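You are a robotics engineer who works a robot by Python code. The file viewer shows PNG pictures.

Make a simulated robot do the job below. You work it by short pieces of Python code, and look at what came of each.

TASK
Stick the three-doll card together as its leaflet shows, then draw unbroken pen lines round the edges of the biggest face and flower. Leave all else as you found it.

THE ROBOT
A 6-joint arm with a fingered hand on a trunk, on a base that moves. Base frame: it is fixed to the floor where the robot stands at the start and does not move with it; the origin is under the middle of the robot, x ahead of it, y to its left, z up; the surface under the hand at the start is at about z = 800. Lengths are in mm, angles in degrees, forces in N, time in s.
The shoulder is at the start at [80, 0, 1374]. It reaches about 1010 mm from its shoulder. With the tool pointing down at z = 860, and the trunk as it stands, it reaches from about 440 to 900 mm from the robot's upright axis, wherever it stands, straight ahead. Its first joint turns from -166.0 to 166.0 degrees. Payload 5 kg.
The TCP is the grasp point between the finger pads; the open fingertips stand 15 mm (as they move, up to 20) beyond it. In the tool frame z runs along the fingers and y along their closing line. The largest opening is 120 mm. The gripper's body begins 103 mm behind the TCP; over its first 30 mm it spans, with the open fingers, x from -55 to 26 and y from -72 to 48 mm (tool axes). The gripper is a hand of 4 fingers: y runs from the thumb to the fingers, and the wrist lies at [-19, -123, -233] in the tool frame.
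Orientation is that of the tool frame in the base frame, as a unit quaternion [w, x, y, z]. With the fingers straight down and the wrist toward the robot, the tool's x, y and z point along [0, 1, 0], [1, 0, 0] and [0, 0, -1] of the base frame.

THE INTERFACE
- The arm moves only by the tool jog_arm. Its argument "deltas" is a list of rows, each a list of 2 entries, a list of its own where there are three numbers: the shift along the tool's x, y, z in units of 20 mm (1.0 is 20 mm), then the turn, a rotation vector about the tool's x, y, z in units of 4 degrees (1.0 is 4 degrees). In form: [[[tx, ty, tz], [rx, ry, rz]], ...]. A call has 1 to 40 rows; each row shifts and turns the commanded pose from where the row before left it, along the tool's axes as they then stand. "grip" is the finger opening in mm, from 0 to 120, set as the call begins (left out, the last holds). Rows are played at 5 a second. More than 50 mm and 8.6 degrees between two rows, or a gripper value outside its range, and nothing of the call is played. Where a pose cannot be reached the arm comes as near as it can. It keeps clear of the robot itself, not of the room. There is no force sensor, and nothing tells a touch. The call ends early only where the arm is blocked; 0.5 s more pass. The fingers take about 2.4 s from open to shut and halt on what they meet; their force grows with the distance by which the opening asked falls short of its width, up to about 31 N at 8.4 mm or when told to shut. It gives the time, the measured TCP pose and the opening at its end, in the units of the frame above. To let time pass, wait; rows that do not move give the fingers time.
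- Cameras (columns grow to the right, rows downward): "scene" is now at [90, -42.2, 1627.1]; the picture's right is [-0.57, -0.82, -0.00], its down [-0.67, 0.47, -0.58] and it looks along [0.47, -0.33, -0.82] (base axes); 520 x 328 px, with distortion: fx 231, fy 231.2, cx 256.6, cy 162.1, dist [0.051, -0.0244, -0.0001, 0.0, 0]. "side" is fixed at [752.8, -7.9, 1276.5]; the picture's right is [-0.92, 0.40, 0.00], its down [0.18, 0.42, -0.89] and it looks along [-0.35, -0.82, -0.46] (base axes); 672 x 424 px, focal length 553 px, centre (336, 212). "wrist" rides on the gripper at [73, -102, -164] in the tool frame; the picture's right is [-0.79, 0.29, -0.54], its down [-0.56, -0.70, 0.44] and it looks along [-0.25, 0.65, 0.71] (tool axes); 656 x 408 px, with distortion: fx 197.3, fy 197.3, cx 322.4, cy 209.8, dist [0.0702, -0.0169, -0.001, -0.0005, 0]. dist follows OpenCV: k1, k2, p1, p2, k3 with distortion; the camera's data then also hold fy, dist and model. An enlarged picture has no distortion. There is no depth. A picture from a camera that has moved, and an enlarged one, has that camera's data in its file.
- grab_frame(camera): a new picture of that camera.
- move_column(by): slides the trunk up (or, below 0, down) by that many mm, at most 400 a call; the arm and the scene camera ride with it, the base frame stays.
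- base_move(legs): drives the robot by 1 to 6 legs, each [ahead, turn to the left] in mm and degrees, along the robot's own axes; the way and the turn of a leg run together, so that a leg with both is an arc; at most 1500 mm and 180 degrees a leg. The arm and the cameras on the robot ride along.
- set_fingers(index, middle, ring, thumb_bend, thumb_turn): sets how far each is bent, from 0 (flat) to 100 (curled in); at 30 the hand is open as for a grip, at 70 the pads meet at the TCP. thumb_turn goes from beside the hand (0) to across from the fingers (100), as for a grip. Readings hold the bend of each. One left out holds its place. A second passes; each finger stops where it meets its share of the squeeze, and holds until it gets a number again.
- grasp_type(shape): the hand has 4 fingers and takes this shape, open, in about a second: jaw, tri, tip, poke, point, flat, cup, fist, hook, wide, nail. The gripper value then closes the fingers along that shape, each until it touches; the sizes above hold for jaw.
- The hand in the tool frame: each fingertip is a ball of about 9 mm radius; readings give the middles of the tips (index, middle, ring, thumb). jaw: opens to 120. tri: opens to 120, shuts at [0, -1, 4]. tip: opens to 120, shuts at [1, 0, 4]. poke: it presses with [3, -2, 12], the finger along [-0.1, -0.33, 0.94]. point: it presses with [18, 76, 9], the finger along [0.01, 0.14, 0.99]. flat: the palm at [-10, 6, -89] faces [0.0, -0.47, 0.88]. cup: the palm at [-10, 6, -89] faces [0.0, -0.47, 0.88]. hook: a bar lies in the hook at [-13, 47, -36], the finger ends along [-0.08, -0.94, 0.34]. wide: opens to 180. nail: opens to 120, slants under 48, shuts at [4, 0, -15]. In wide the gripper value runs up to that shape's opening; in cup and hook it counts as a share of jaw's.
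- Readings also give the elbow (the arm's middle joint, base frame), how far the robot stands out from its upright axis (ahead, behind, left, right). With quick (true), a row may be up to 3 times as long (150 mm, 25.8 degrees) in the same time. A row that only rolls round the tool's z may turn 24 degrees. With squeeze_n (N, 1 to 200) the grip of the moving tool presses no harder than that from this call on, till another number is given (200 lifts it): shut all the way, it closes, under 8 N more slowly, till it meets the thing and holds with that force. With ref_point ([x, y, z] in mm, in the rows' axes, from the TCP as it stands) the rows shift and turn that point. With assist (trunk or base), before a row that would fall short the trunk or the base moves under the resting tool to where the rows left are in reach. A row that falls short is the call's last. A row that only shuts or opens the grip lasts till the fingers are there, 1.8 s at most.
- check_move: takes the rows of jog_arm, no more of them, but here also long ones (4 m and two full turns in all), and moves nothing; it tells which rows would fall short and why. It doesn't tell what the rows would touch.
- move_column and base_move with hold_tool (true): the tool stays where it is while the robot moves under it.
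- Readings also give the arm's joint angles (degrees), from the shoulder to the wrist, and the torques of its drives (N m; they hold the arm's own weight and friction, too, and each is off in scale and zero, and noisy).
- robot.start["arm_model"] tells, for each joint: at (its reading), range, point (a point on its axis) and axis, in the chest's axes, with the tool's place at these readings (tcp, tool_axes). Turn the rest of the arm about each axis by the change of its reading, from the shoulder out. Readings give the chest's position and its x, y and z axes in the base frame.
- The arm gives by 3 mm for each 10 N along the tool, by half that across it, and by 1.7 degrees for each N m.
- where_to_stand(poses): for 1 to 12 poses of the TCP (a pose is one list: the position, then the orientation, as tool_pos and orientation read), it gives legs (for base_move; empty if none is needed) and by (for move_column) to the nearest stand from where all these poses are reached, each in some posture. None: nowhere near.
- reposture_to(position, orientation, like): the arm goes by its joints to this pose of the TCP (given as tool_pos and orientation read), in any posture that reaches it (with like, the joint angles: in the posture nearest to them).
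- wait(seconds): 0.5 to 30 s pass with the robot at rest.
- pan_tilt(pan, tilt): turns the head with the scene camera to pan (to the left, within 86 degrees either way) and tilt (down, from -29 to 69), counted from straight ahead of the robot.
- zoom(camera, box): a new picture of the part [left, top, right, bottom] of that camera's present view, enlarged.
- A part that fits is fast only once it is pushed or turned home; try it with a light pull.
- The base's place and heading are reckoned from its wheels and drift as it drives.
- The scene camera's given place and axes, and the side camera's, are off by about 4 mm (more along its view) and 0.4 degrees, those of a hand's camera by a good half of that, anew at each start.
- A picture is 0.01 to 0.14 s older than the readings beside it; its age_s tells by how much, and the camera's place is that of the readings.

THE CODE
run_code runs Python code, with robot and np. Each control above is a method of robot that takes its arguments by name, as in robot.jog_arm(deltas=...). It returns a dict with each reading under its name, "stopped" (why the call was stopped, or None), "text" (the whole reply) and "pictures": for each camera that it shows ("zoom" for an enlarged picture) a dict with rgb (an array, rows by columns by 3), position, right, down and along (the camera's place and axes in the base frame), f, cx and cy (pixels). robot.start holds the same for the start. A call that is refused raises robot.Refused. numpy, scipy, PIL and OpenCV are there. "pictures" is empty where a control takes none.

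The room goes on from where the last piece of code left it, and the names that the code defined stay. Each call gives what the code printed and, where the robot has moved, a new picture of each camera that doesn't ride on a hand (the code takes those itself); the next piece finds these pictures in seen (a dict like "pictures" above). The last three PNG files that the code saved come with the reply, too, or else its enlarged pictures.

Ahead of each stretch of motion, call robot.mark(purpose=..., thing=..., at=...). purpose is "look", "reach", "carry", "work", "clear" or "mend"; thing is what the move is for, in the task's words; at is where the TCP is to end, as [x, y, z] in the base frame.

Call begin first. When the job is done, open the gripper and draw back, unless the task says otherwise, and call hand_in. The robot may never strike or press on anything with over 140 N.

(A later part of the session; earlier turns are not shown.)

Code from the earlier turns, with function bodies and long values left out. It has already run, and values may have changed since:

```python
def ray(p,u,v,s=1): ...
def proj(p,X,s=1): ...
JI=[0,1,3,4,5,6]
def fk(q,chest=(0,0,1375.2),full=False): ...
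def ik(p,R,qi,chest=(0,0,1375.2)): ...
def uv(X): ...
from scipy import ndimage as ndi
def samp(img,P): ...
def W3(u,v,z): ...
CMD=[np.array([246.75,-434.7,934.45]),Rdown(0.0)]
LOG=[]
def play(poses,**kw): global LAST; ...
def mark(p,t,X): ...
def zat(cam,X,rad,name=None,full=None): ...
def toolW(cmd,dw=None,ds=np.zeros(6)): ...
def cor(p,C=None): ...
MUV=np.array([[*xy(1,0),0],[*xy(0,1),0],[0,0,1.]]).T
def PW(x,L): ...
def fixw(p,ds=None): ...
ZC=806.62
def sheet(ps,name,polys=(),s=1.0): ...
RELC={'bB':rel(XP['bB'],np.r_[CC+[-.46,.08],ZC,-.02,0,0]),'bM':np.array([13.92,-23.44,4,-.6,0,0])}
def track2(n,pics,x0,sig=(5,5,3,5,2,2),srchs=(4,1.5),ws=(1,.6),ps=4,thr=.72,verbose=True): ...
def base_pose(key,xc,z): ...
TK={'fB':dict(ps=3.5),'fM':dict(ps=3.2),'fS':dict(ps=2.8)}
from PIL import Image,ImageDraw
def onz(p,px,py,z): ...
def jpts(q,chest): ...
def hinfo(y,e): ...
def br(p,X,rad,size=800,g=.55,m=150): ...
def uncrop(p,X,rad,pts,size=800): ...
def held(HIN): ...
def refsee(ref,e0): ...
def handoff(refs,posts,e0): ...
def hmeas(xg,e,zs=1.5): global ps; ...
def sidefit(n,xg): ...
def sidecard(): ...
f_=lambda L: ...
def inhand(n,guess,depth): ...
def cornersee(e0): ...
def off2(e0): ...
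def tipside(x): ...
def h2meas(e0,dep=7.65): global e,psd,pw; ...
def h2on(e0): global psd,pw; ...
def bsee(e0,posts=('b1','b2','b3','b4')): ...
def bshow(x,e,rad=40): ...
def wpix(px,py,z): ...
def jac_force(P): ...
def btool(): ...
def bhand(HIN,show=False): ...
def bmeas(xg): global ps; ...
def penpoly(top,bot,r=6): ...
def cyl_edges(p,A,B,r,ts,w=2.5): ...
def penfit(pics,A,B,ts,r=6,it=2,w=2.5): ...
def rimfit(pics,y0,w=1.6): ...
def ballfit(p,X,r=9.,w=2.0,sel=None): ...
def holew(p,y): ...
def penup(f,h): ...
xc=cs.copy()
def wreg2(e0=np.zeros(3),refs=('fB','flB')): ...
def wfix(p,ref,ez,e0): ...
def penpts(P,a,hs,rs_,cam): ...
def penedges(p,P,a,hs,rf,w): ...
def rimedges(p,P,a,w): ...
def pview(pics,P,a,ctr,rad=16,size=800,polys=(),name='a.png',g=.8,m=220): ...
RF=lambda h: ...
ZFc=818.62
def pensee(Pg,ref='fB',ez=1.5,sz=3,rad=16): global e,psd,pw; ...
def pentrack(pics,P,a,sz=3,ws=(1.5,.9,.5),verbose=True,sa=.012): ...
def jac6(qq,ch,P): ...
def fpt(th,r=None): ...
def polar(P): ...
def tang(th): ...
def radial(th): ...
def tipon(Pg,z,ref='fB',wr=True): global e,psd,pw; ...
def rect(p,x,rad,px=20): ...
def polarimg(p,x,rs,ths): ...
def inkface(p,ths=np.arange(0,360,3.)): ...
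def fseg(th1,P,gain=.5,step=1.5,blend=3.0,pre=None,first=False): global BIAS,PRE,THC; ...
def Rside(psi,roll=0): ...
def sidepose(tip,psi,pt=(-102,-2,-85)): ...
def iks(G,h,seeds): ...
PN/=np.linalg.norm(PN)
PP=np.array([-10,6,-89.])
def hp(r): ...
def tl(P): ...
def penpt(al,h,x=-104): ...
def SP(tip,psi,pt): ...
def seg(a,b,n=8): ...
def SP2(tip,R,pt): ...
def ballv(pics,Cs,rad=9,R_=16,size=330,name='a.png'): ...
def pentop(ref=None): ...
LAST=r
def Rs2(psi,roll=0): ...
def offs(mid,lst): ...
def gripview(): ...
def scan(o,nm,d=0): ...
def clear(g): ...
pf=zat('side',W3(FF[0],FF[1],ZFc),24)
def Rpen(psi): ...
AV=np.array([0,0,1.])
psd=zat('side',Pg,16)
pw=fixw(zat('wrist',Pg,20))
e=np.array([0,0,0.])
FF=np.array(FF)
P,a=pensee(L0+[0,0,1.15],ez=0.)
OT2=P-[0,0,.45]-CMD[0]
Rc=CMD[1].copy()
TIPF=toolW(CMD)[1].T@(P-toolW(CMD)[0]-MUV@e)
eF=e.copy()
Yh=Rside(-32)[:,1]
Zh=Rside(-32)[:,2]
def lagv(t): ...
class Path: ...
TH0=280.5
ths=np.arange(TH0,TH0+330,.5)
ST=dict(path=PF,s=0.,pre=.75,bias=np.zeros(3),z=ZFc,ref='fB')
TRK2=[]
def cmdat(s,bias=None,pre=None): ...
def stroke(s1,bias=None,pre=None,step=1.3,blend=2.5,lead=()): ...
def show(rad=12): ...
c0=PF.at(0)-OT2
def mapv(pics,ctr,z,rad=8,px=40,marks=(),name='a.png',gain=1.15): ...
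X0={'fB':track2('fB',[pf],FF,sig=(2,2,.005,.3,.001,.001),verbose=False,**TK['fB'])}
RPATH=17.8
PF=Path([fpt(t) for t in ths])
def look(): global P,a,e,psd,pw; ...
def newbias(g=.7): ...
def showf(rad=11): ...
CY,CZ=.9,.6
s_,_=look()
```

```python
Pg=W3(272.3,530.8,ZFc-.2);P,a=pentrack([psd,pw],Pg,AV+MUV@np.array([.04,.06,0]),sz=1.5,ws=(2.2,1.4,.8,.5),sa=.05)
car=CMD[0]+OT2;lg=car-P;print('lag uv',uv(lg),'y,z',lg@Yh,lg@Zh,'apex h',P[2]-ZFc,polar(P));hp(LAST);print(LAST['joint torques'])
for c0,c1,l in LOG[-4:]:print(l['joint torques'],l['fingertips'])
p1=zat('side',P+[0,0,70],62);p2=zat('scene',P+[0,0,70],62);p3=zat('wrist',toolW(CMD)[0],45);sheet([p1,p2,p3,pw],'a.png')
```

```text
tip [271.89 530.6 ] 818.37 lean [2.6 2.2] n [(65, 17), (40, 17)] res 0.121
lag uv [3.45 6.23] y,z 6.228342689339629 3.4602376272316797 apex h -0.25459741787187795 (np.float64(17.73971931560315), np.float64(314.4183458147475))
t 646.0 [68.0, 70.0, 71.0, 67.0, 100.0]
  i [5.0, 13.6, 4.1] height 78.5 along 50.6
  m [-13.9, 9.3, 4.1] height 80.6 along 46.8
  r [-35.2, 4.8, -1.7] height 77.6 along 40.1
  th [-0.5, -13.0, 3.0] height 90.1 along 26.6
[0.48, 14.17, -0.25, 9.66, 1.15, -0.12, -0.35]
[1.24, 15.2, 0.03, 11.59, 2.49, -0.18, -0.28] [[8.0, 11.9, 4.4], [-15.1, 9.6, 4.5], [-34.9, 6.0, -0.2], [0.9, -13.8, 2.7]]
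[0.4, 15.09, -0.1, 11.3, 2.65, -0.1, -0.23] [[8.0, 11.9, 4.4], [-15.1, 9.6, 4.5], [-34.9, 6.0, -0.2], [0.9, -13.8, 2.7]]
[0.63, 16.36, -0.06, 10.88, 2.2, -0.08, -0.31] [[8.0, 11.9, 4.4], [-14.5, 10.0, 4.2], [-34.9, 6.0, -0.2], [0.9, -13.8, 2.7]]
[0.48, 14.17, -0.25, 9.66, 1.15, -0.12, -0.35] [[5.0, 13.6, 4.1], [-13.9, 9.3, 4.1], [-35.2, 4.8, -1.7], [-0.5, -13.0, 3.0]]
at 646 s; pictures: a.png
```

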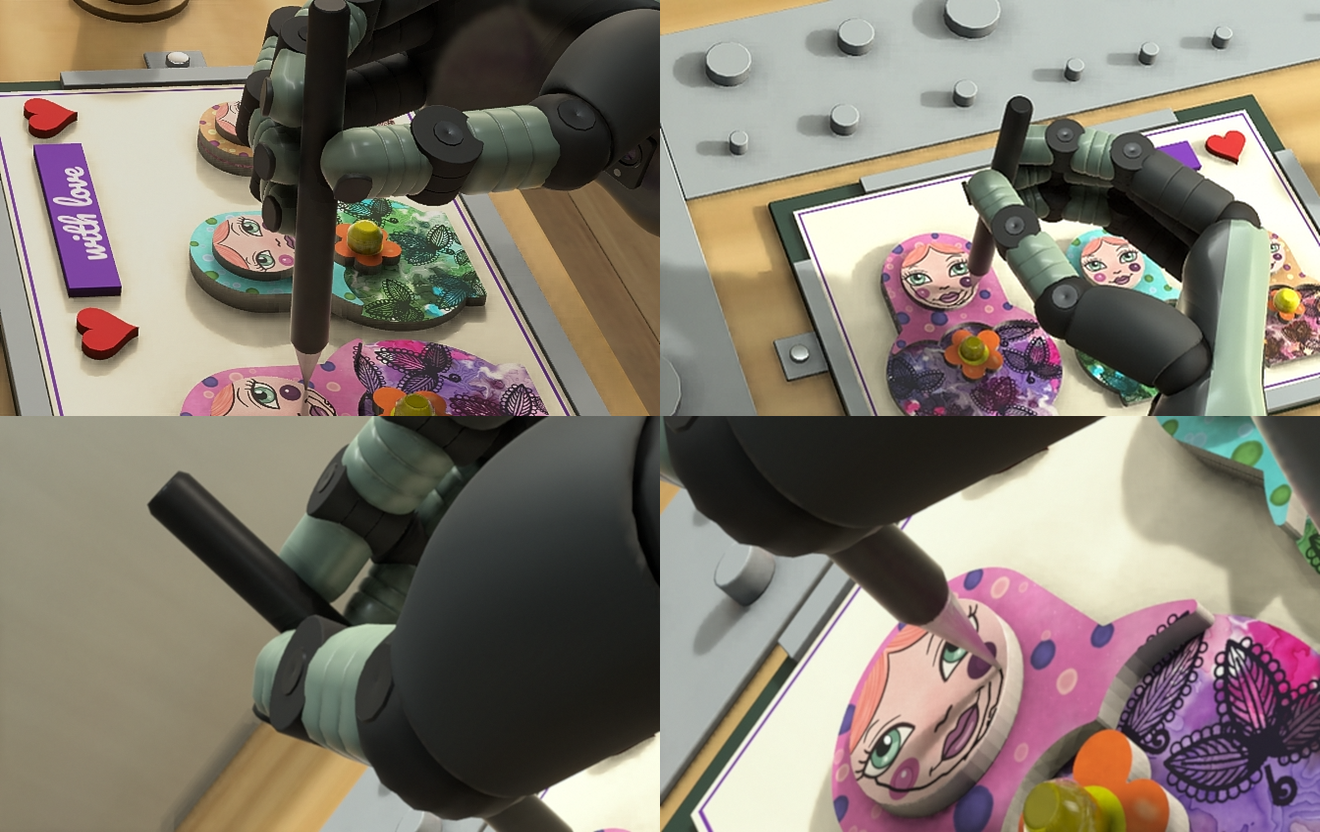

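```python
T=toolW(CMD);HPt=np.array([-10,-45,-125.]);Xh=T[0]+T[1]@HPt
ph=zat('side',Xh,50)
Image.fromarray(br(ph,Xh,50,800,m=160)).save('a.png')
print(jpts(np.array(LAST['joint angles']),np.array(LAST['chest position'])).round())
def jac():
    q=np.array(LAST['joint angles'],float);ch_=LAST['chest position'];Tq=fk(q,ch_);tp=Tq[:3,:3]@TIPF+Tq[:3,3];J=[]
    for i in JI:
        q2=q.copy();q2[i]+=.1;T2=fk(q2,ch_);d=T2[:3,:3]@TIPF+T2[:3,3]-tp;J.append(np.r_[uv(d),d[2]])
    return np.array(J)
print(jac())
qs=[ik(c0,c1,l['joint angles'],l['chest position'])[0] for c0,c1,l in LOG[-4:]]
for q,(c0,c1,l) in zip(qs,LOG[-4:]):print(q.round(2),l['joint angles'],(np.array(l['joint angles'])-q).round(2))
```

```text
[[  80.    1. 1415.]
 [  80.    1. 1310.]
 [  80.   -1. 1187.]
 [  89.  -44.  903.]
 [ 111. -150.  865.]
 [ 157. -377.  865.]
 [ 221. -404.  874.]]
[[ 0.81 -0.53  0.  ]
 [ 0.73  0.44  0.87]
 [ 0.13  0.08  0.79]
 [-0.04  0.07  0.42]
 [ 0.44  0.04 -0.03]
 [-0.14 -0.    0.08]]
[ 78.67  -1.54   0.    92.71  97.6  -55.04 -10.19] [78.6, -1.3, 0.0, 92.1, 98.2, -55.2, -11.0] [-0.07  0.24  0.   -0.61  0.6  -0.16 -0.81]
[ 78.78  -1.76   0.    92.6   97.82 -55.2  -10.57] [78.7, -1.5, 0.0, 92.1, 98.3, -55.3, -11.3] [-0.08  0.26  0.   -0.5   0.48 -0.1  -0.73]
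[ 78.96  -0.4    0.    90.86  98.07 -55.43 -11.01] [79.0, -0.1, 0.0, 90.3, 98.5, -55.8, -11.6] [ 0.04  0.3   0.   -0.56  0.43 -0.37 -0.59]
[ 78.31   0.67   0.    89.63  98.24 -54.8  -11.31] [78.4, 0.9, 0.0, 89.2, 98.6, -55.2, -11.8] [ 0.09  0.23  0.   -0.43  0.36 -0.4  -0.49]
at 646 s; pictures: a.png
```

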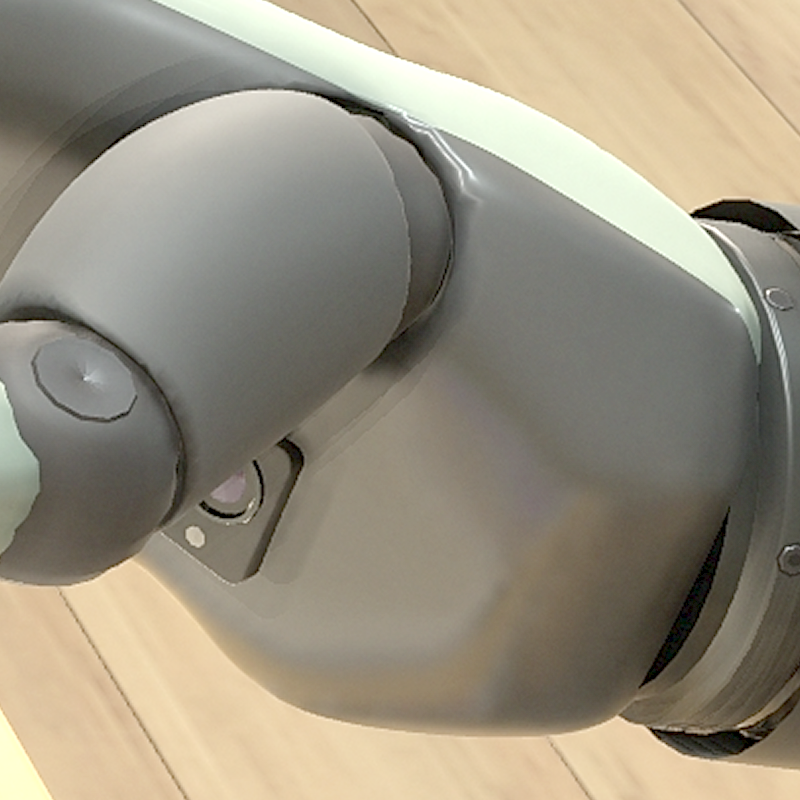

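```python
T=toolW(CMD,None,np.r_[MUV@e,0,0,0]);o,d=ray(cor(ph),*uncrop(ph,Xh,50,[(195,537)])[0]);ot,dt=T[1].T@(o-T[0]),T[1].T@d;LED=ot+dt*((PP-ot)@PN)/(dt@PN);print('LED',LED)
def ledsee():
    T=toolW(CMD,None,np.r_[MUV@e,0,0,0]);X=T[0]+T[1]@LED;p=zat('side',X,12);c=proj(cor(p),X[None])[0];g=p['rgb'].astype(float).mean(-1);mmpx=np.linalg.norm(X-cor(p)['position'])/cor(p)['f']
    k=1/mmpx;dog=ndi.gaussian_filter(g,.6*k)-ndi.gaussian_filter(g,1.6*k);yy,xx=np.mgrid[:g.shape[0],:g.shape[1]];m=np.hypot(xx+.5-c[0],yy+.5-c[1])<3*k;j=np.unravel_index(np.where(m,dog,-1e9).argmax(),g.shape);cx_,cy_=j[1]+.5,j[0]+.5
    for _ in range(3):
        m=np.hypot(xx+.5-cx_,yy+.5-cy_)<1.9*k;lo,hi=np.percentile(g[m],[25,97]);w=np.clip((g-lo)/(hi-lo)-.2,0,.7)*m;cx_,cy_=(w*(xx+.5)).sum()/w.sum(),(w*(yy+.5)).sum()/w.sum()
    o,d=ray(cor(p),cx_,cy_);T0_=toolW(CMD);X0_=T0_[0]+T0_[1]@LED
    dw=ST['dw'];A=np.c_[MUV@dw,-d];s_=np.linalg.lstsq(A,o-(X0_+MUV@e),rcond=None)[0];E=MUV@e+s_[0]*MUV@dw;return np.r_[uv(E),E[2]],np.linalg.norm(A@s_-(o-(X0_+MUV@e))),np.cross(o-X0_,d)
def look(guess=None,ag=None):
    global psd,pw,e,P,a,E3
    pa_=ST['path'];Pg=pa_.at(ST['s']);Pg[2]=ST['z']-.25
    psd=zat('side',Pg+[0,0,5],16);pw=zat('wrist',Pg+[0,0,3],20)
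    x0=X0[ST['ref']];q=fixw(pw);y=x0.copy();y[:2]-=e[:2];dw=MUV.T@(PW(x0,(0,0))-cor(q)['position']);ST['dw']=dw/dw[2]
    y=track2(ST['ref'],[q],y,sig=(5,5,.01,1,.001,.001),verbose=False,**TK.get(ST['ref'],{}));l=uv(Pg)-x0[:2];dth=np.radians(y[3]-x0[3]);e=np.r_[x0[:2]-y[:2],0];E3,rs,_=ledsee()
    e2=e-.5*dth*np.array([-l[1],l[0],0]);fixw(pw,np.r_[MUV@e2,0,0,0])
    best=None;t=pa_.t(ST['s']);Ac=Rc@AXC
    for L in([0,2.5,5,7.5] if guess is None else [0]):
        g0=(Pg-t*L) if guess is None else guess;a0=Ac+t*L/85 if ag is None else ag
        try:Pk,ak=pentrack([psd,pw],g0,a0,sz=.6,ws=(2.2,1.4,.8,.5),sa=.03,verbose=False)
        except Exception as ex:continue
        sc_=penscore(Pk,ak)
        if best is None or sc_>best[0]:best=(sc_,Pk,ak)
    _,P,a=best
    s_,nerr=pa_.loc(P,ST['s']-2,7);car=CMD[0]+OT2;lg=car-P;T=toolW(CMD);df=T[1]@(T[1].T@(P-T[0]-MUV@E3)-TIPF);t=pa_.t(s_)
    print('s',round(ST['s'],1),'at',round(s_,2),'out',round(nerr,2),'apex h',round(P[2]-ST['z'],2),'lag y,z',np.round([lg@Yh,lg@Zh],2),'t y,z',np.round([t@Yh,t@Zh],2),'defl y,z,up',np.round([df@Yh,df@Zh,df[2]],2),'hand',E3.round(2),round(rs,2),'lean',np.degrees(uv(a)).round(1),'score',round(best[0],2),'tau',LAST['joint torques'][1::2][:2],LAST['joint torques'][4])
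    TRK2.append(dict(s=ST['s'],at=s_,out=nerr,P=P.copy(),lg=lg,t=t,df=df,e=e-eF,E3=E3.copy(),pre=ST['pre'],cmd=CMD[0].copy(),R=CMD[1].copy(),a=a.copy()));return s_,nerr
def penscore(Pk,ak):
    tot=0
    for p in(psd,pw):
        v=Pk-cor(p)['position'];sb=np.linalg.norm(np.cross(v/np.linalg.norm(v),ak));k=sb*np.tan(np.arcsin(.2554/sb));hs=np.r_[np.arange(3.5,15.6,.6),np.arange(23,31,.7)] if p is psd else np.arange(3.5,13,.6)
        rf=lambda h:np.where(h<17.5,k*h,5.88);h,sg,Q,rr=penedges(p,Pk,ak,hs,rf,.6);tot+=(np.abs(rr-rf(h))<.22).sum()/(2*len(hs))/2
    return tot
AXC=Rc.T@np.array([0,0,1.])
ST['s']=17.;look();showf()
```

```text
LED [ -34.91  -35.57 -111.2 ]
s 17.0 at 10.55 out -0.03 apex h -0.27 lag y,z [6.21 3.49] t y,z [0.98 0.22] defl y,z,up [-6.27 -2.91  0.31] hand [ 2.23 -1.2  -0.01] 0.06 lean [2.6 2.2] score 0.68 tau [14.17, 9.66] 1.15
at 646 s; pictures: a.png
```

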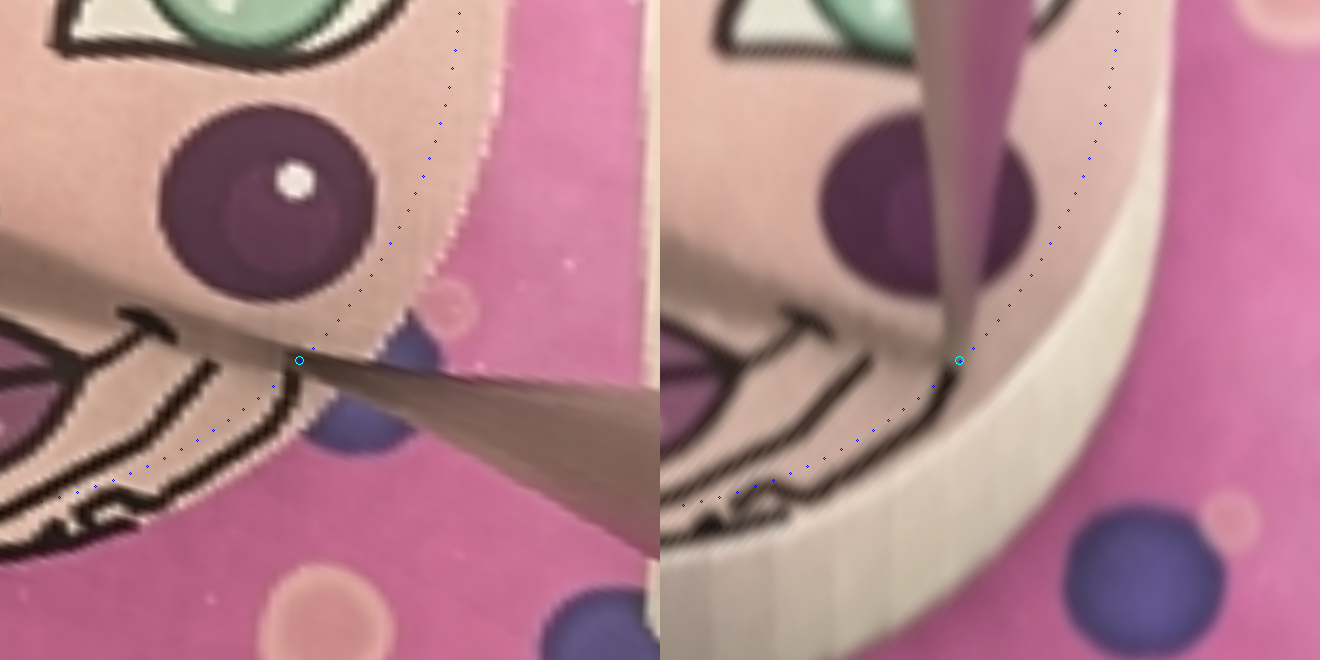

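```python
car=CMD[0]+OT2;print(polar(car))
d=radial(polar(car)[1])*.8
mark('work','pen line round the big face',CMD[0]+d+[0,0,.45])
play([(CMD[0]+d+[0,0,.15],Rc),(CMD[0]+d+[0,0,.3],Rc),(CMD[0]+d+[0,0,.45],Rc),(CMD[0]+d+[0,0,.45],Rc)]);ST['pre']-=.45
look();showf();print(polar(P))
```

```text
(np.float64(17.119844814641336), np.float64(337.919134951493))
t 646.9 stop None uvz [279.89 532.01] 910.6 yaw -57.8 err uvz [1.4  0.43] -1.42 rot [-0.05 -0.23  0.22] gap 6.0 tips [6.7, 13.0, 3.8] [-0.5, -13.0, 3.0] chest 1309.5 j6 -55.2
s 17.0 at 14.1 out -0.0 apex h -0.2 lag y,z [3.28 1.75] t y,z [0.91 0.4 ] defl y,z,up [-4.02 -1.73  0.42] hand [ 2.51 -0.37 -0.51] 0.17 lean [2.1 1. ] score 0.8 tau [16.25, 10.25] 2.03
(np.float64(17.797335634898957), np.float64(325.9638191052216))
at 647 s; pictures: scene, side, a.png
```

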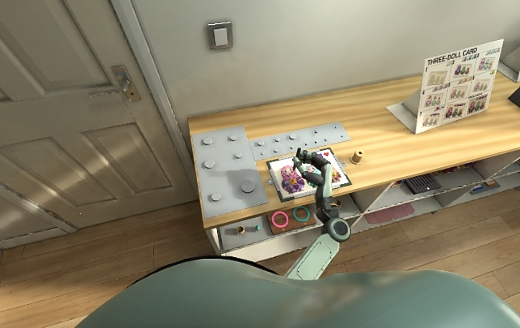

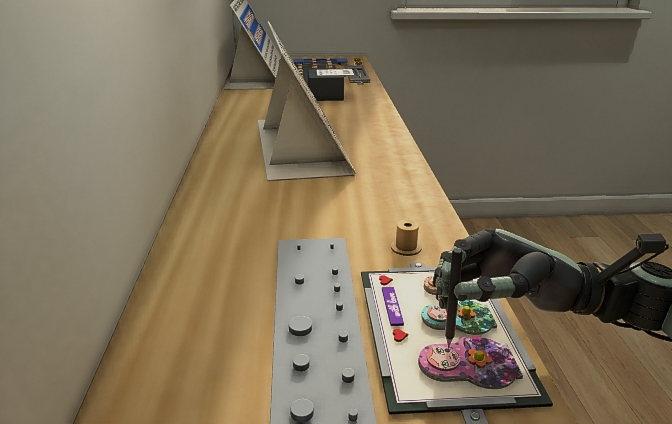

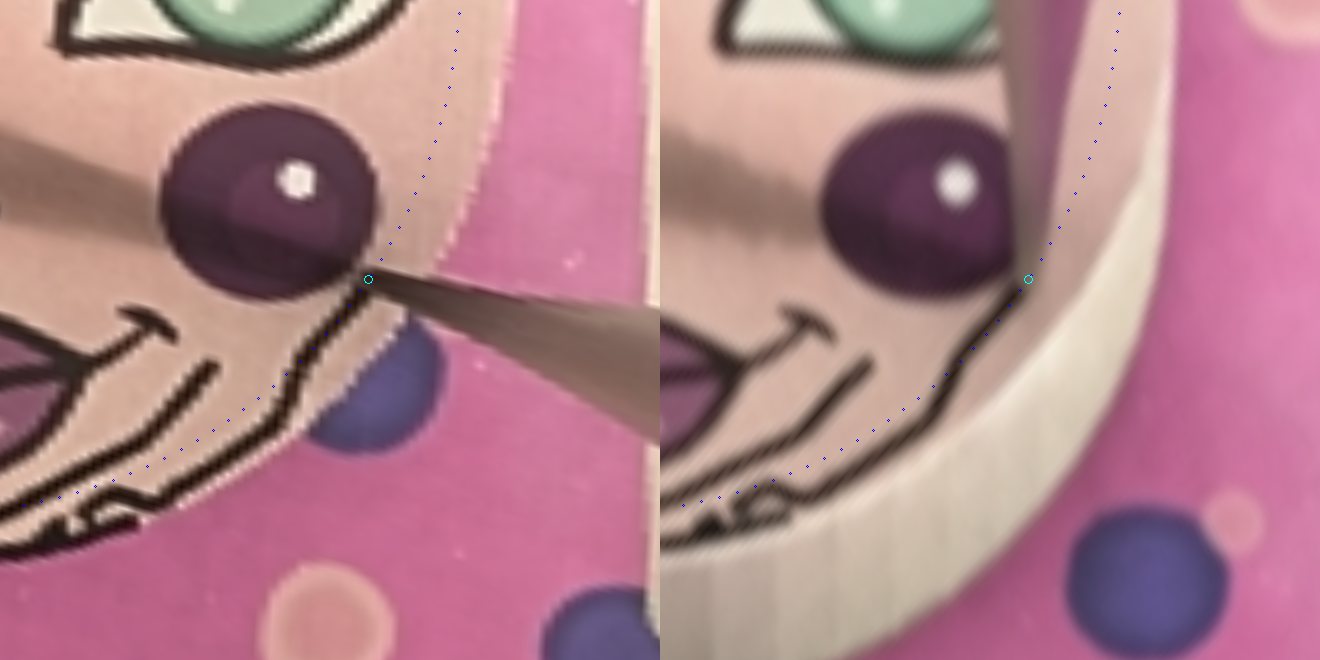

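```python
CY,CZ=0,0
ths=np.arange(TH0,TH0+400,.5);PF=Path([fpt(t) for t in ths]);ST['path']=PF
sof=lambda th:np.radians(th-TH0)*RPATH
def cmdat(s,bias=None,pre=None):
    pa_=ST['path'];return pa_.at(s)+ST.get('out',0)*pa_.n(s)+lagv(pa_.t(s))+(ST['bias'] if bias is None else bias)-OT2-[0,0,ST['pre'] if pre is None else pre]
ST.update(s=sof(337.9),out=.25,bias=MUV@np.array([-.76,.49,0]))
print(uv(CMD[0]-cmdat(ST['s'])),(CMD[0]-cmdat(ST['s']))[2])
mark('work','pen line round the big face',cmdat(sof(368)))
stroke(sof(368),pre=.42,blend=3);showf();print(polar(P))
```

```text
[ 0.64 -0.44] 0.0
t 648.8 stop None uvz [280.19 541.75] 911.1 yaw -57.79 err uvz [1.19 0.44] -1.0 rot [-0.23 -0.08  0.21] gap 6.0 tips [6.7, 13.0, 3.8] [-0.5, -13.0, 3.0] chest 1309.5 j6 -54.1
s 27.2 at 25.98 out -1.18 apex h -0.17 lag y,z [1.41 1.24] t y,z [0.47 0.88] defl y,z,up [-0.84 -0.45  0.2 ] hand [ 1.78 -1.72 -0.33] 0.22 lean [ 0.8 -0.7] score 0.89 tau [16.14, 11.09] 2.25
(np.float64(16.616634258016948), np.float64(4.149222635258161))
at 649 s; pictures: scene, side, a.png
```

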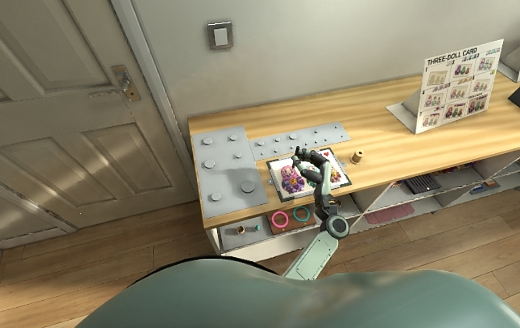

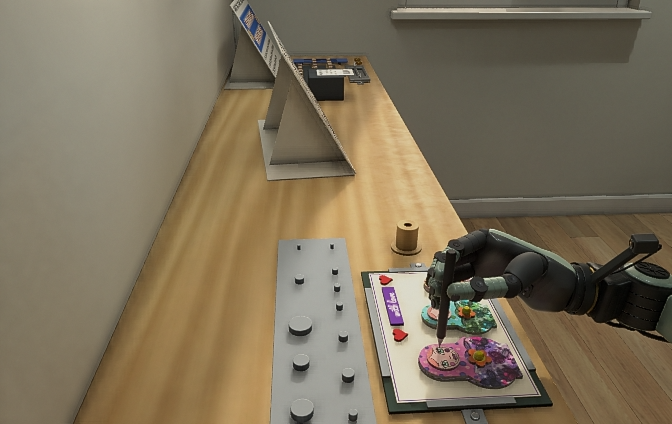

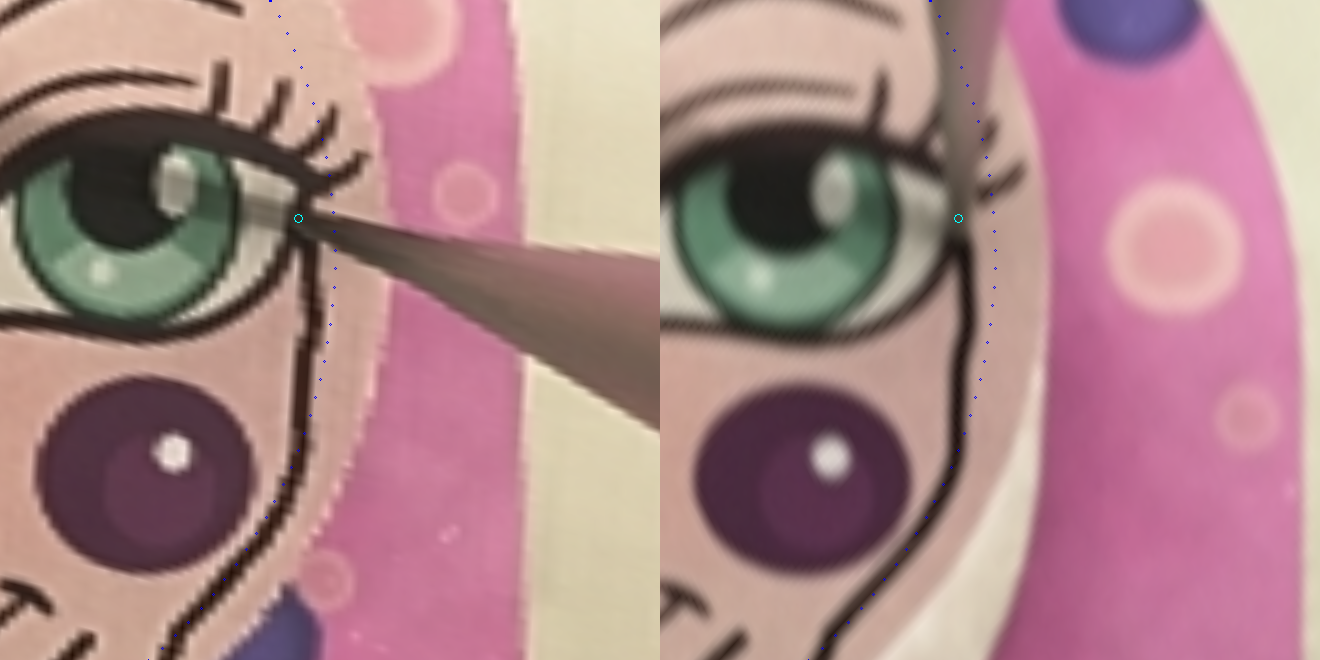

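```python
RAD=MUV@np.array([.54,.84,0]);HY=.6
def lagv(t):return CY*(t@Yh)*Yh+CZ*(t@Zh)*Zh+HY*np.tanh((t@RAD)/.2)*RAD
CY,CZ=1.4,.5
ST.update(s=TRK2[-1]['at'],out=0.,bias=MUV@np.array([-.28,.33,0]))
print(uv(CMD[0]-cmdat(ST['s'])))
mark('work','pen line round the big face',cmdat(sof(400)))
stroke(sof(400),pre=.55,blend=2.5);showf();print(polar(P))
```

```text
[-1.    0.16]
t 650.9 stop None uvz [275.07 551.83] 911.4 yaw -57.79 err uvz [-0.04  0.97] -0.57 rot [-0.39 -0.1   0.2 ] gap 6.0 tips [6.7, 13.0, 3.8] [-0.5, -13.0, 3.0] chest 1309.5 j6 -52.6
s 37.1 at 38.37 out 1.13 apex h -0.35 lag y,z [-0.66 -0.32] t y,z [-0.21  0.98] defl y,z,up [0.73 0.75 0.05] hand [ 2.   -1.15 -0.22] 0.19 lean [ 0.6 -2.5] score 0.86 tau [16.8, 10.38] 2.34
(np.float64(18.933288971568903), np.float64(44.0442781092986))
at 651 s; pictures: scene, side, a.png
```

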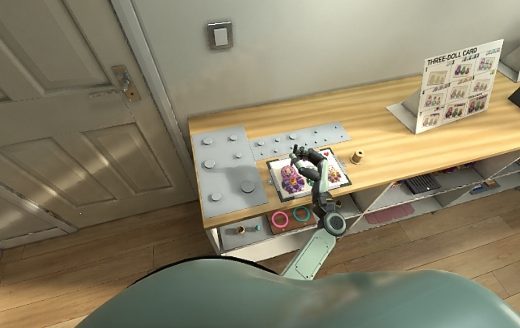

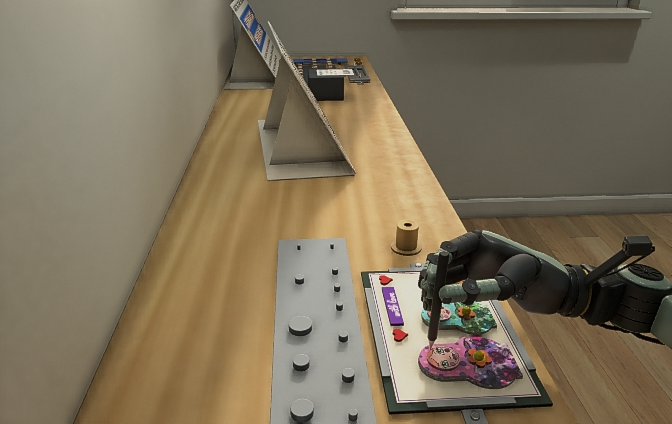

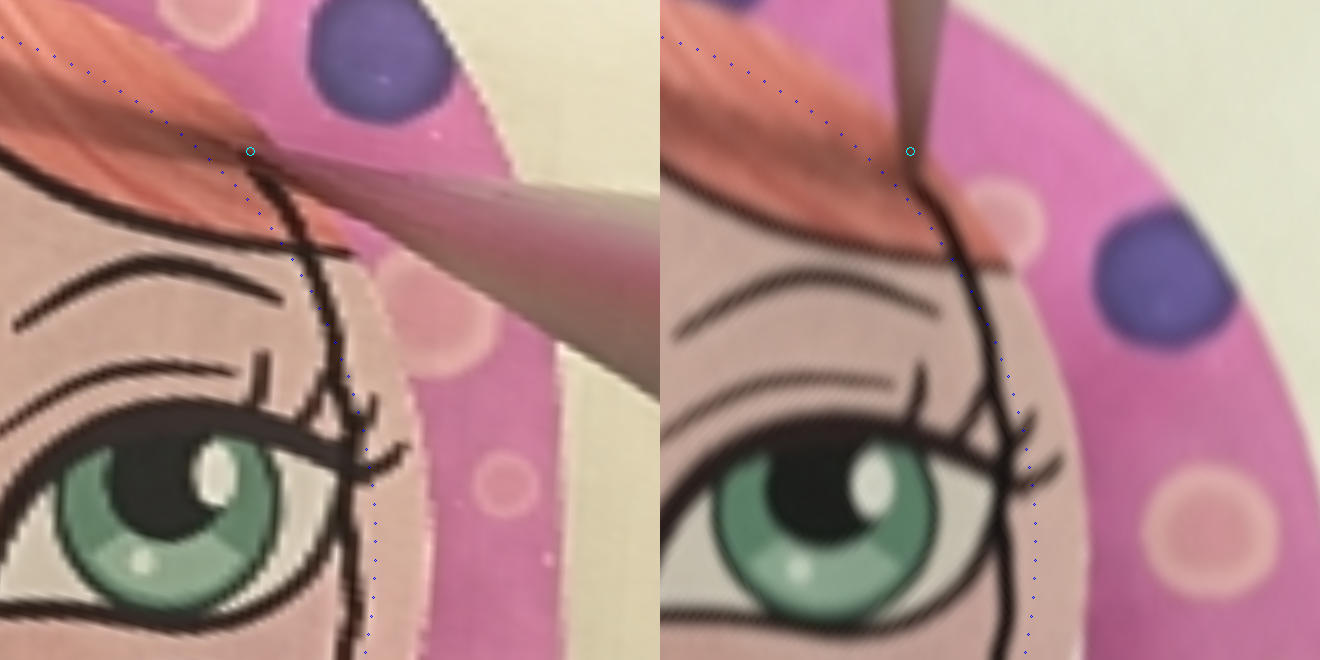

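```python
HY=.45;CY,CZ=1.4,.7
k=TRK2[-1];b=k['lg']-lagv(k['t']);b[2]=0;print(uv(b),uv(ST['bias']))
nb=ST['bias']+.75*(b-ST['bias']);ST['s']=k['at']
mark('work','pen line round the big face',cmdat(sof(437)))
ST['bias']=nb;print(uv(CMD[0]-cmdat(ST['s'])))
stroke(sof(437),pre=.72,blend=2.5);showf();print(polar(P))
```

```text
[ 0.02 -1.35] [-0.28  0.33]
[0.89 0.37]
t 653.0 stop None uvz [265.36 554.15] 911.4 yaw -57.79 err uvz [ 0.85 -0.12] -0.4 rot [-0.39 -0.1   0.2 ] gap 6.0 tips [6.7, 13.0, 3.8] [-0.4, -12.9, 3.0] chest 1309.5 j6 -51.3
s 48.6 at 48.42 out 0.27 apex h -0.35 lag y,z [-2.23 -0.5 ] t y,z [-0.7   0.71] defl y,z,up [ 2.11  1.31 -0.03] hand [ 2.36 -1.39 -0.01] 0.0 lean [ 0.  -2.9] score 0.92 tau [15.5, 10.79] 2.23
(np.float64(18.069431234195626), np.float64(76.39768136956266))
at 653 s; pictures: scene, side, a.png
```

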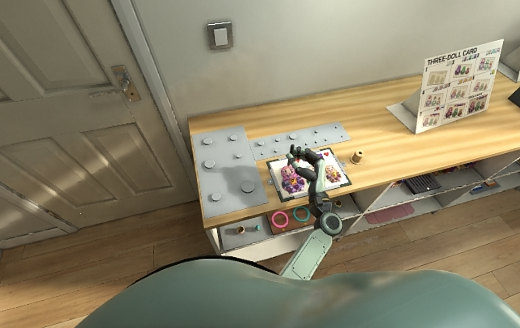

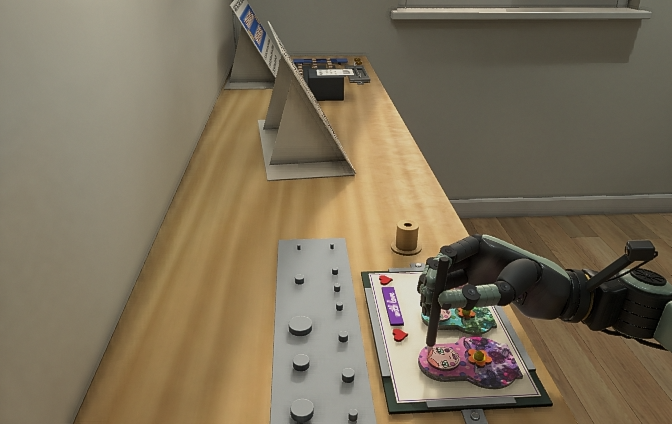

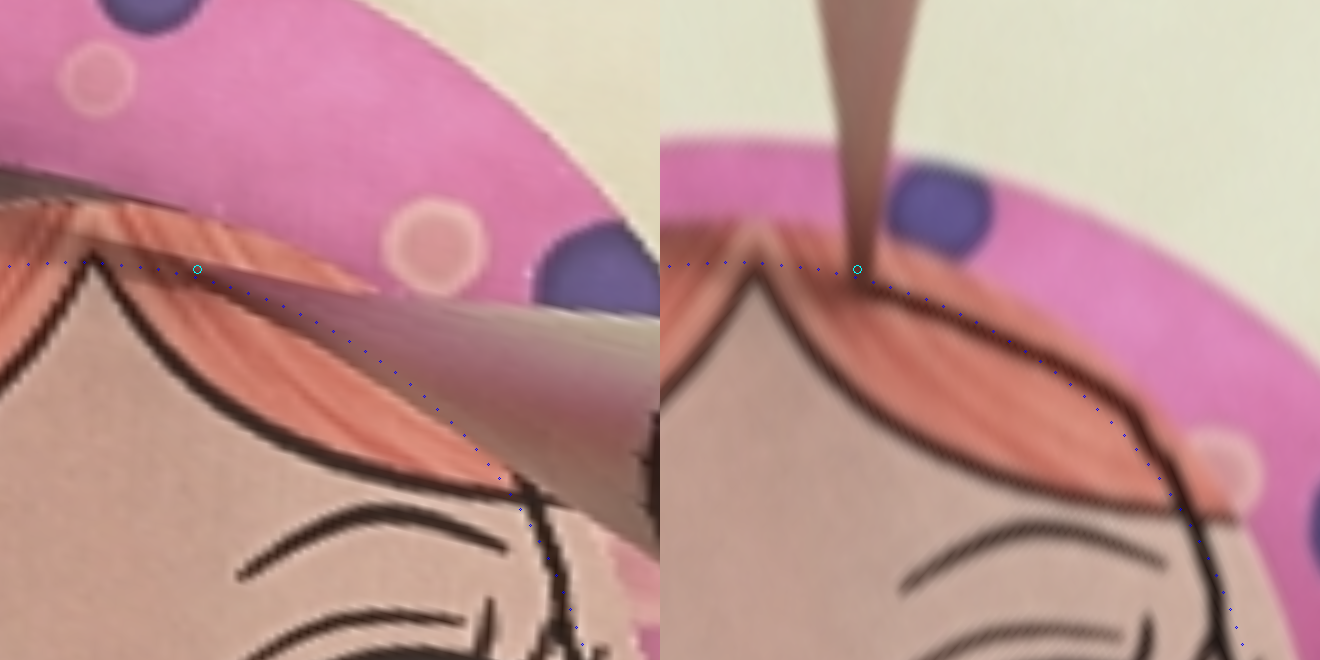

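```python
SD=MUV@np.array([.516,.857,0]);ND=MUV@np.array([-.857,.516,0]);AS=2.4
def lagv(t):return AS*(t@SD)*SD
def rebias(gS=.8,gN=.5):
    k=TRK2[-1];b=k['lg']-lagv(k['t'])-ST['bias'];print('resid S,N',np.round([b@SD,b@ND],2),'lagS',round(k['lg']@SD,2),'tS',round(k['t']@SD,2));ST['bias']=ST['bias']+gS*(b@SD)*SD+gN*(b@ND)*ND;ST['s']=k['at'];print('bias S,N',np.round([ST['bias']@SD,ST['bias']@ND],2))
ST['bias']=-1.49*SD+.35*ND;rebias(1,.2)
mark('work','pen line round the big face',cmdat(sof(474)))
stroke(sof(474),pre=.78);showf();print(polar(P))
```

```text
resid S,N [-0.01  0.21] lagS -2.22 tS -0.3
bias S,N [-1.5   0.39]
t 655.3 stop None uvz [253.49 550.52] 910.7 yaw -57.89 err uvz [ 0.97 -1.29] -1.04 rot [-0.45 -0.28  0.14] gap 6.0 tips [7.2, 11.7, 3.8] [0.4, -13.5, 3.0] chest 1309.5 j6 -50.6
s 60.1 at 58.06 out 0.95 apex h -0.37 lag y,z [-5.52 -1.74] t y,z [-0.97  0.25] defl y,z,up [4.93 2.84 0.26] hand [ 2.91 -1.42 -0.3 ] 0.31 lean [-1.2 -5.1] score 0.9 tau [13.7, 9.93] 1.39
(np.float64(18.749602124426456), np.float64(107.40343407228958))
at 655 s; pictures: scene, side, a.png
```

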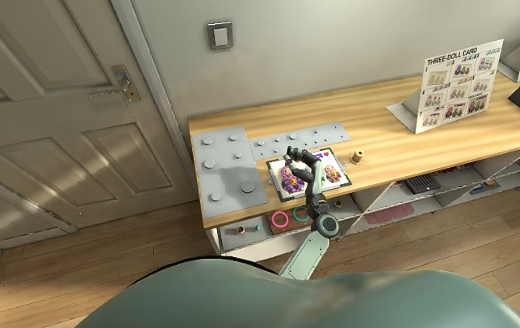

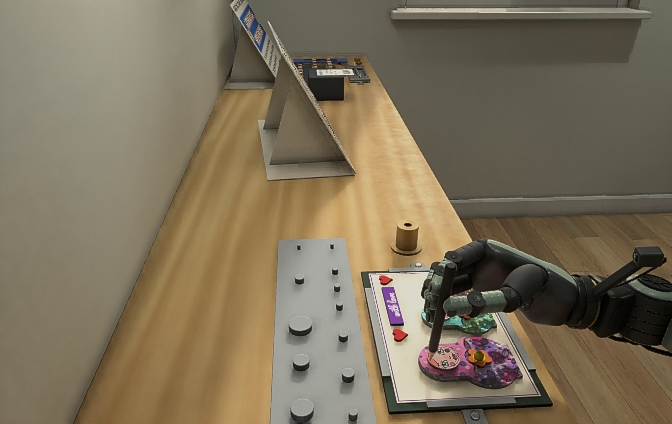

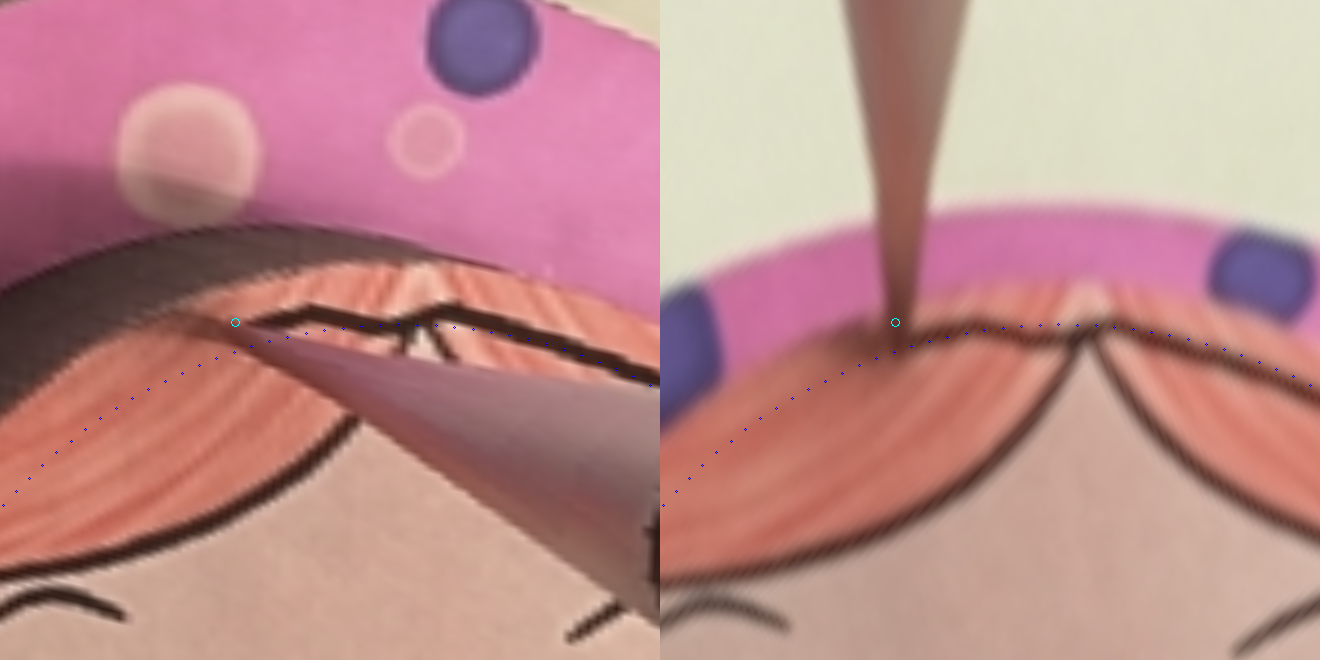

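```python
AS=3.6;ST['bias']=-1.9*SD+.55*ND;rebias(0,.4)
mark('work','pen line round the big face',cmdat(sof(500)))
print(np.round([(CMD[0]-cmdat(ST['s']))@v for v in(SD,ND)],2))
stroke(sof(500),pre=.58,lead=[CMD[0]-SD*.5+[0,0,.15]],blend=3);showf();print(polar(P))
```

```text
resid S,N [-1.11  0.4 ] lagS -5.71 tS -0.75
bias S,N [-1.9   0.71]
[-0.48  0.95]
t 657.4 stop None uvz [244.28 544.75] 910.8 yaw -57.89 err uvz [-0.55 -0.69] -1.14 rot [-0.29 -0.26  0.14] gap 7.4 tips [7.2, 11.7, 3.8] [0.4, -13.5, 3.0] chest 1309.5 j6 -50.7
s 68.2 at 68.94 out 0.84 apex h -0.19 lag y,z [-4.19 -2.38] t y,z [-0.94 -0.35] defl y,z,up [3.95 3.17 0.27] hand [ 2.46 -1.36 -0.36] 0.64 lean [-1.3 -4.7] score 0.89 tau [14.57, 10.99] 2.22
(np.float64(18.635565021063385), np.float64(142.4132336103276))
at 657 s; pictures: scene, side, a.png
```

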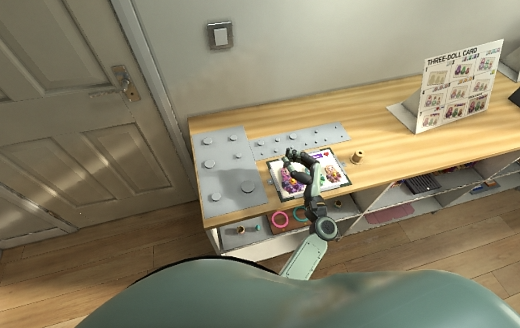

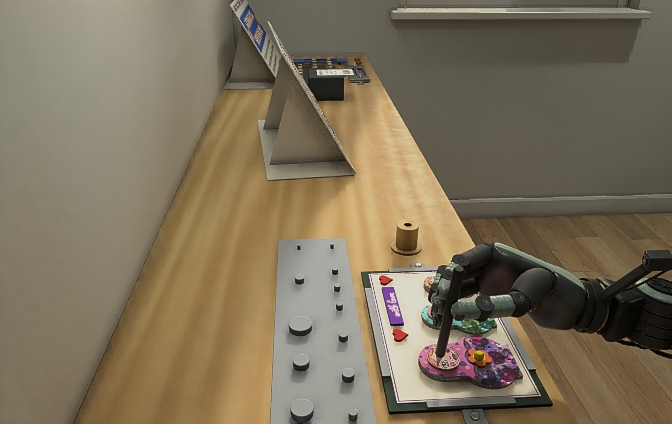

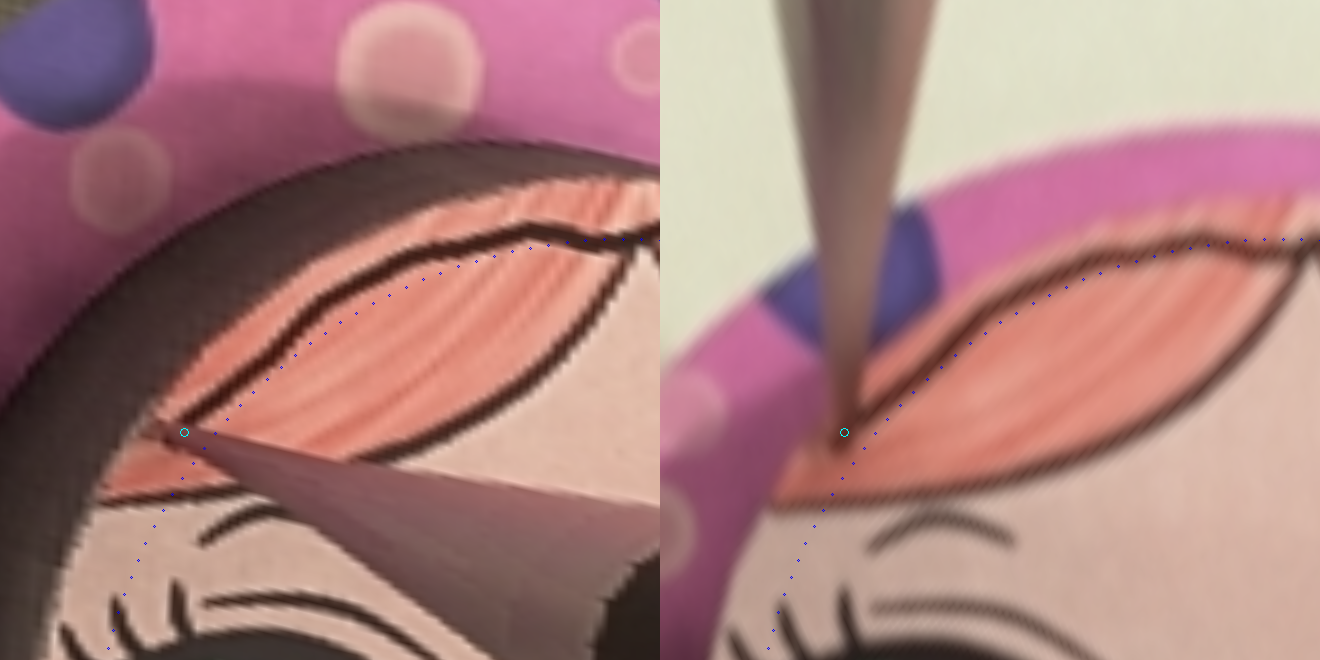

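```python
rebias(.8,.95)
mark('work','pen line round the big face',cmdat(sof(538)))
stroke(sof(538),pre=.55,blend=2.5);showf();print(polar(P))
```

```text
resid S,N [ 0.67 -0.93] lagS -4.81 tS -0.99
bias S,N [-1.37 -0.17]
t 659.5 stop None uvz [241.91 534.28] 911.7 yaw -57.8 err uvz [-0.01 -0.7 ] -0.27 rot [-0.21 -0.25  0.22] gap 7.5 tips [7.2, 11.7, 3.8] [0.4, -13.5, 3.0] chest 1309.5 j6 -51.7
s 80.0 at 73.8 out 1.28 apex h 3.43 lag y,z [-7.49 -7.69] t y,z [-0.81 -0.59] defl y,z,up [8.08 7.98 4.21] hand [ 1.52 -1.38 -0.74] 0.77 lean [ 2.6 -5.8] score 0.28 tau [14.91, 11.83] 2.34
(np.float64(19.0785610517284), np.float64(157.97984634885543))
at 660 s; pictures: scene, side, a.png
```

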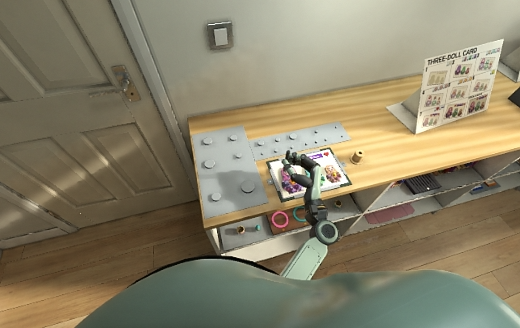

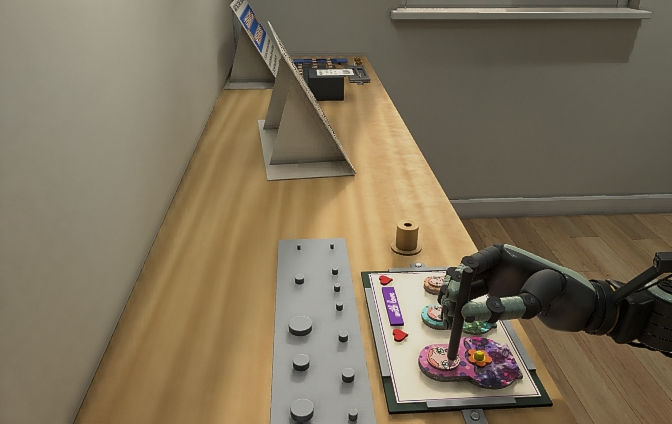

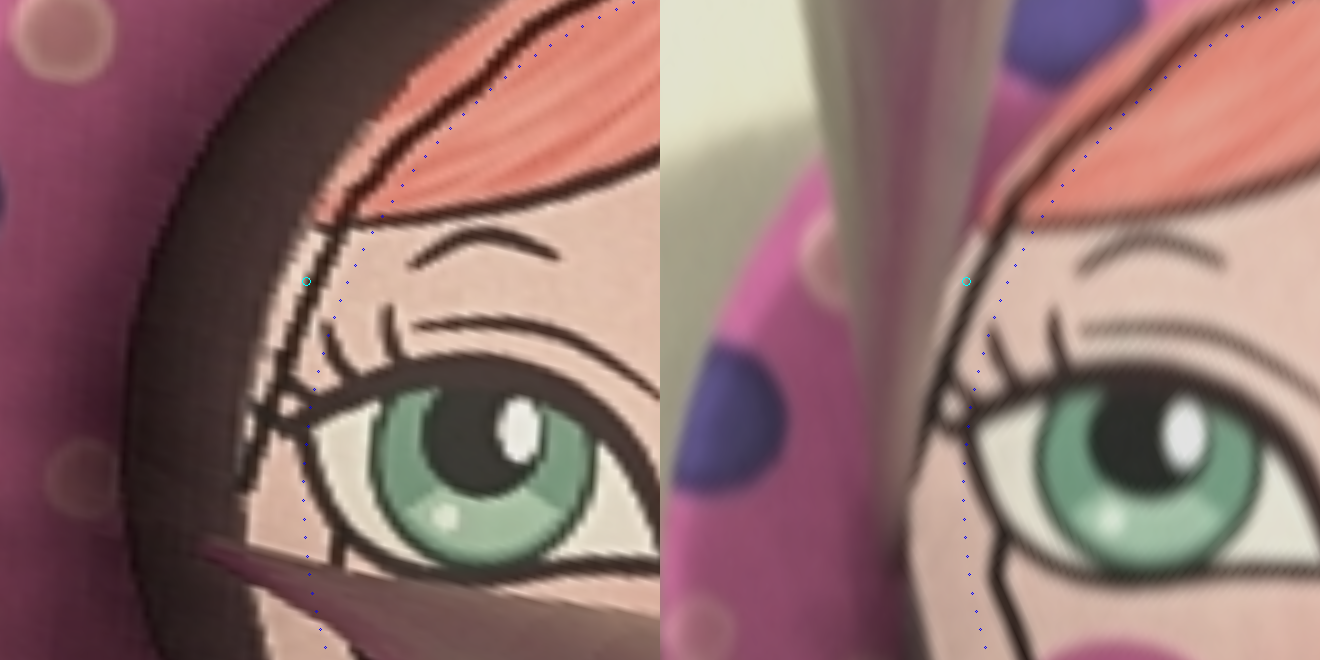

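```python
look(guess=W3(239,540.3,ZFc-.8),ag=AV+MUV@np.array([0,-.04,0]));print(polar(P),uv(P));show(9)
k=TRK2[-1];print('lag S,N',k['lg']@SD,k['lg']@ND,'defl S,N',k['df']@SD,k['df']@ND)
for k in TRK2:print(round(k['s'],1),'tS',round(k['t']@SD,2),'lag',np.round([k['lg']@SD,k['lg']@ND],2),'defl',np.round([k['df']@SD,k['df']@ND,k['df'][2]],2),'pre',round(k['pre'],2),'hand',np.round([MUV@k['E3']@SD,MUV@k['E3']@ND,k['E3'][2]],2) if 'E3' in k else '')
```

```text
s 80.0 at 82.4 out 2.22 apex h -0.57 lag y,z [-0.74 -1.1 ] t y,z [-0.44 -0.9 ] defl y,z,up [1.33 1.39 0.21] hand [ 1.52 -1.38 -0.74] 0.77 lean [-1.1 -2.4] score 0.61 tau [14.91, 11.83] 2.34
(np.float64(20.02363702726984), np.float64(185.7658642718659)) [239.55 541.26]
lag S,N -1.1598766289596607 -0.6446058913410436 defl S,N 1.8155698379069043 0.6393918107225246
8 tS 0.94 lag [0.8  0.19] defl [-0.17  0.53  0.24] pre 0.75 hand 
8 tS 0.94 lag [0.73 0.49] defl [-0.34  0.28  0.23] pre 0.75 hand 
17 tS 0.99 lag [-0.45  0.69] defl [ 0.62 -0.18  0.74] pre 0.95 hand 
17.0 tS 0.97 lag [7.11 0.3 ] defl [-6.91  0.25  0.31] pre 0.95 hand [ 0.12 -2.53 -0.01]
17.0 tS 1.0 lag [3.72 0.07] defl [-4.37  0.28  0.42] pre 0.5 hand [ 0.98 -2.34 -0.51]
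27.2 tS 0.82 lag [1.82 0.46] defl [-0.95 -0.02  0.2 ] pre 0.42 hand [-0.55 -2.41 -0.33]
37.1 tS 0.26 lag [-0.73  0.01] defl [0.99 0.34 0.05] pre 0.55 hand [ 0.05 -2.31 -0.22]
48.6 tS -0.3 lag [-2.22  0.56] defl [ 2.47  0.21 -0.03] pre 0.72 hand [ 0.03 -2.74 -0.01]
60.1 tS -0.75 lag [-5.71  0.95] defl [5.69 0.29 0.26] pre 0.78 hand [ 0.28 -3.23 -0.3 ]
68.2 tS -0.99 lag [-4.81 -0.22] defl [4.96 1.03 0.27] pre 0.58 hand [ 0.11 -2.81 -0.36]
80.0 tS -0.99 lag [-10.17  -3.46] defl [10.82  3.45  4.21] pre 0.55 hand [-0.4  -2.02 -0.74]
80.0 tS -0.8 lag [-1.16 -0.64] defl [1.82 0.64 0.21] pre 0.55 hand [-0.4  -2.02 -0.74]
at 660 s; pictures: a.png
```

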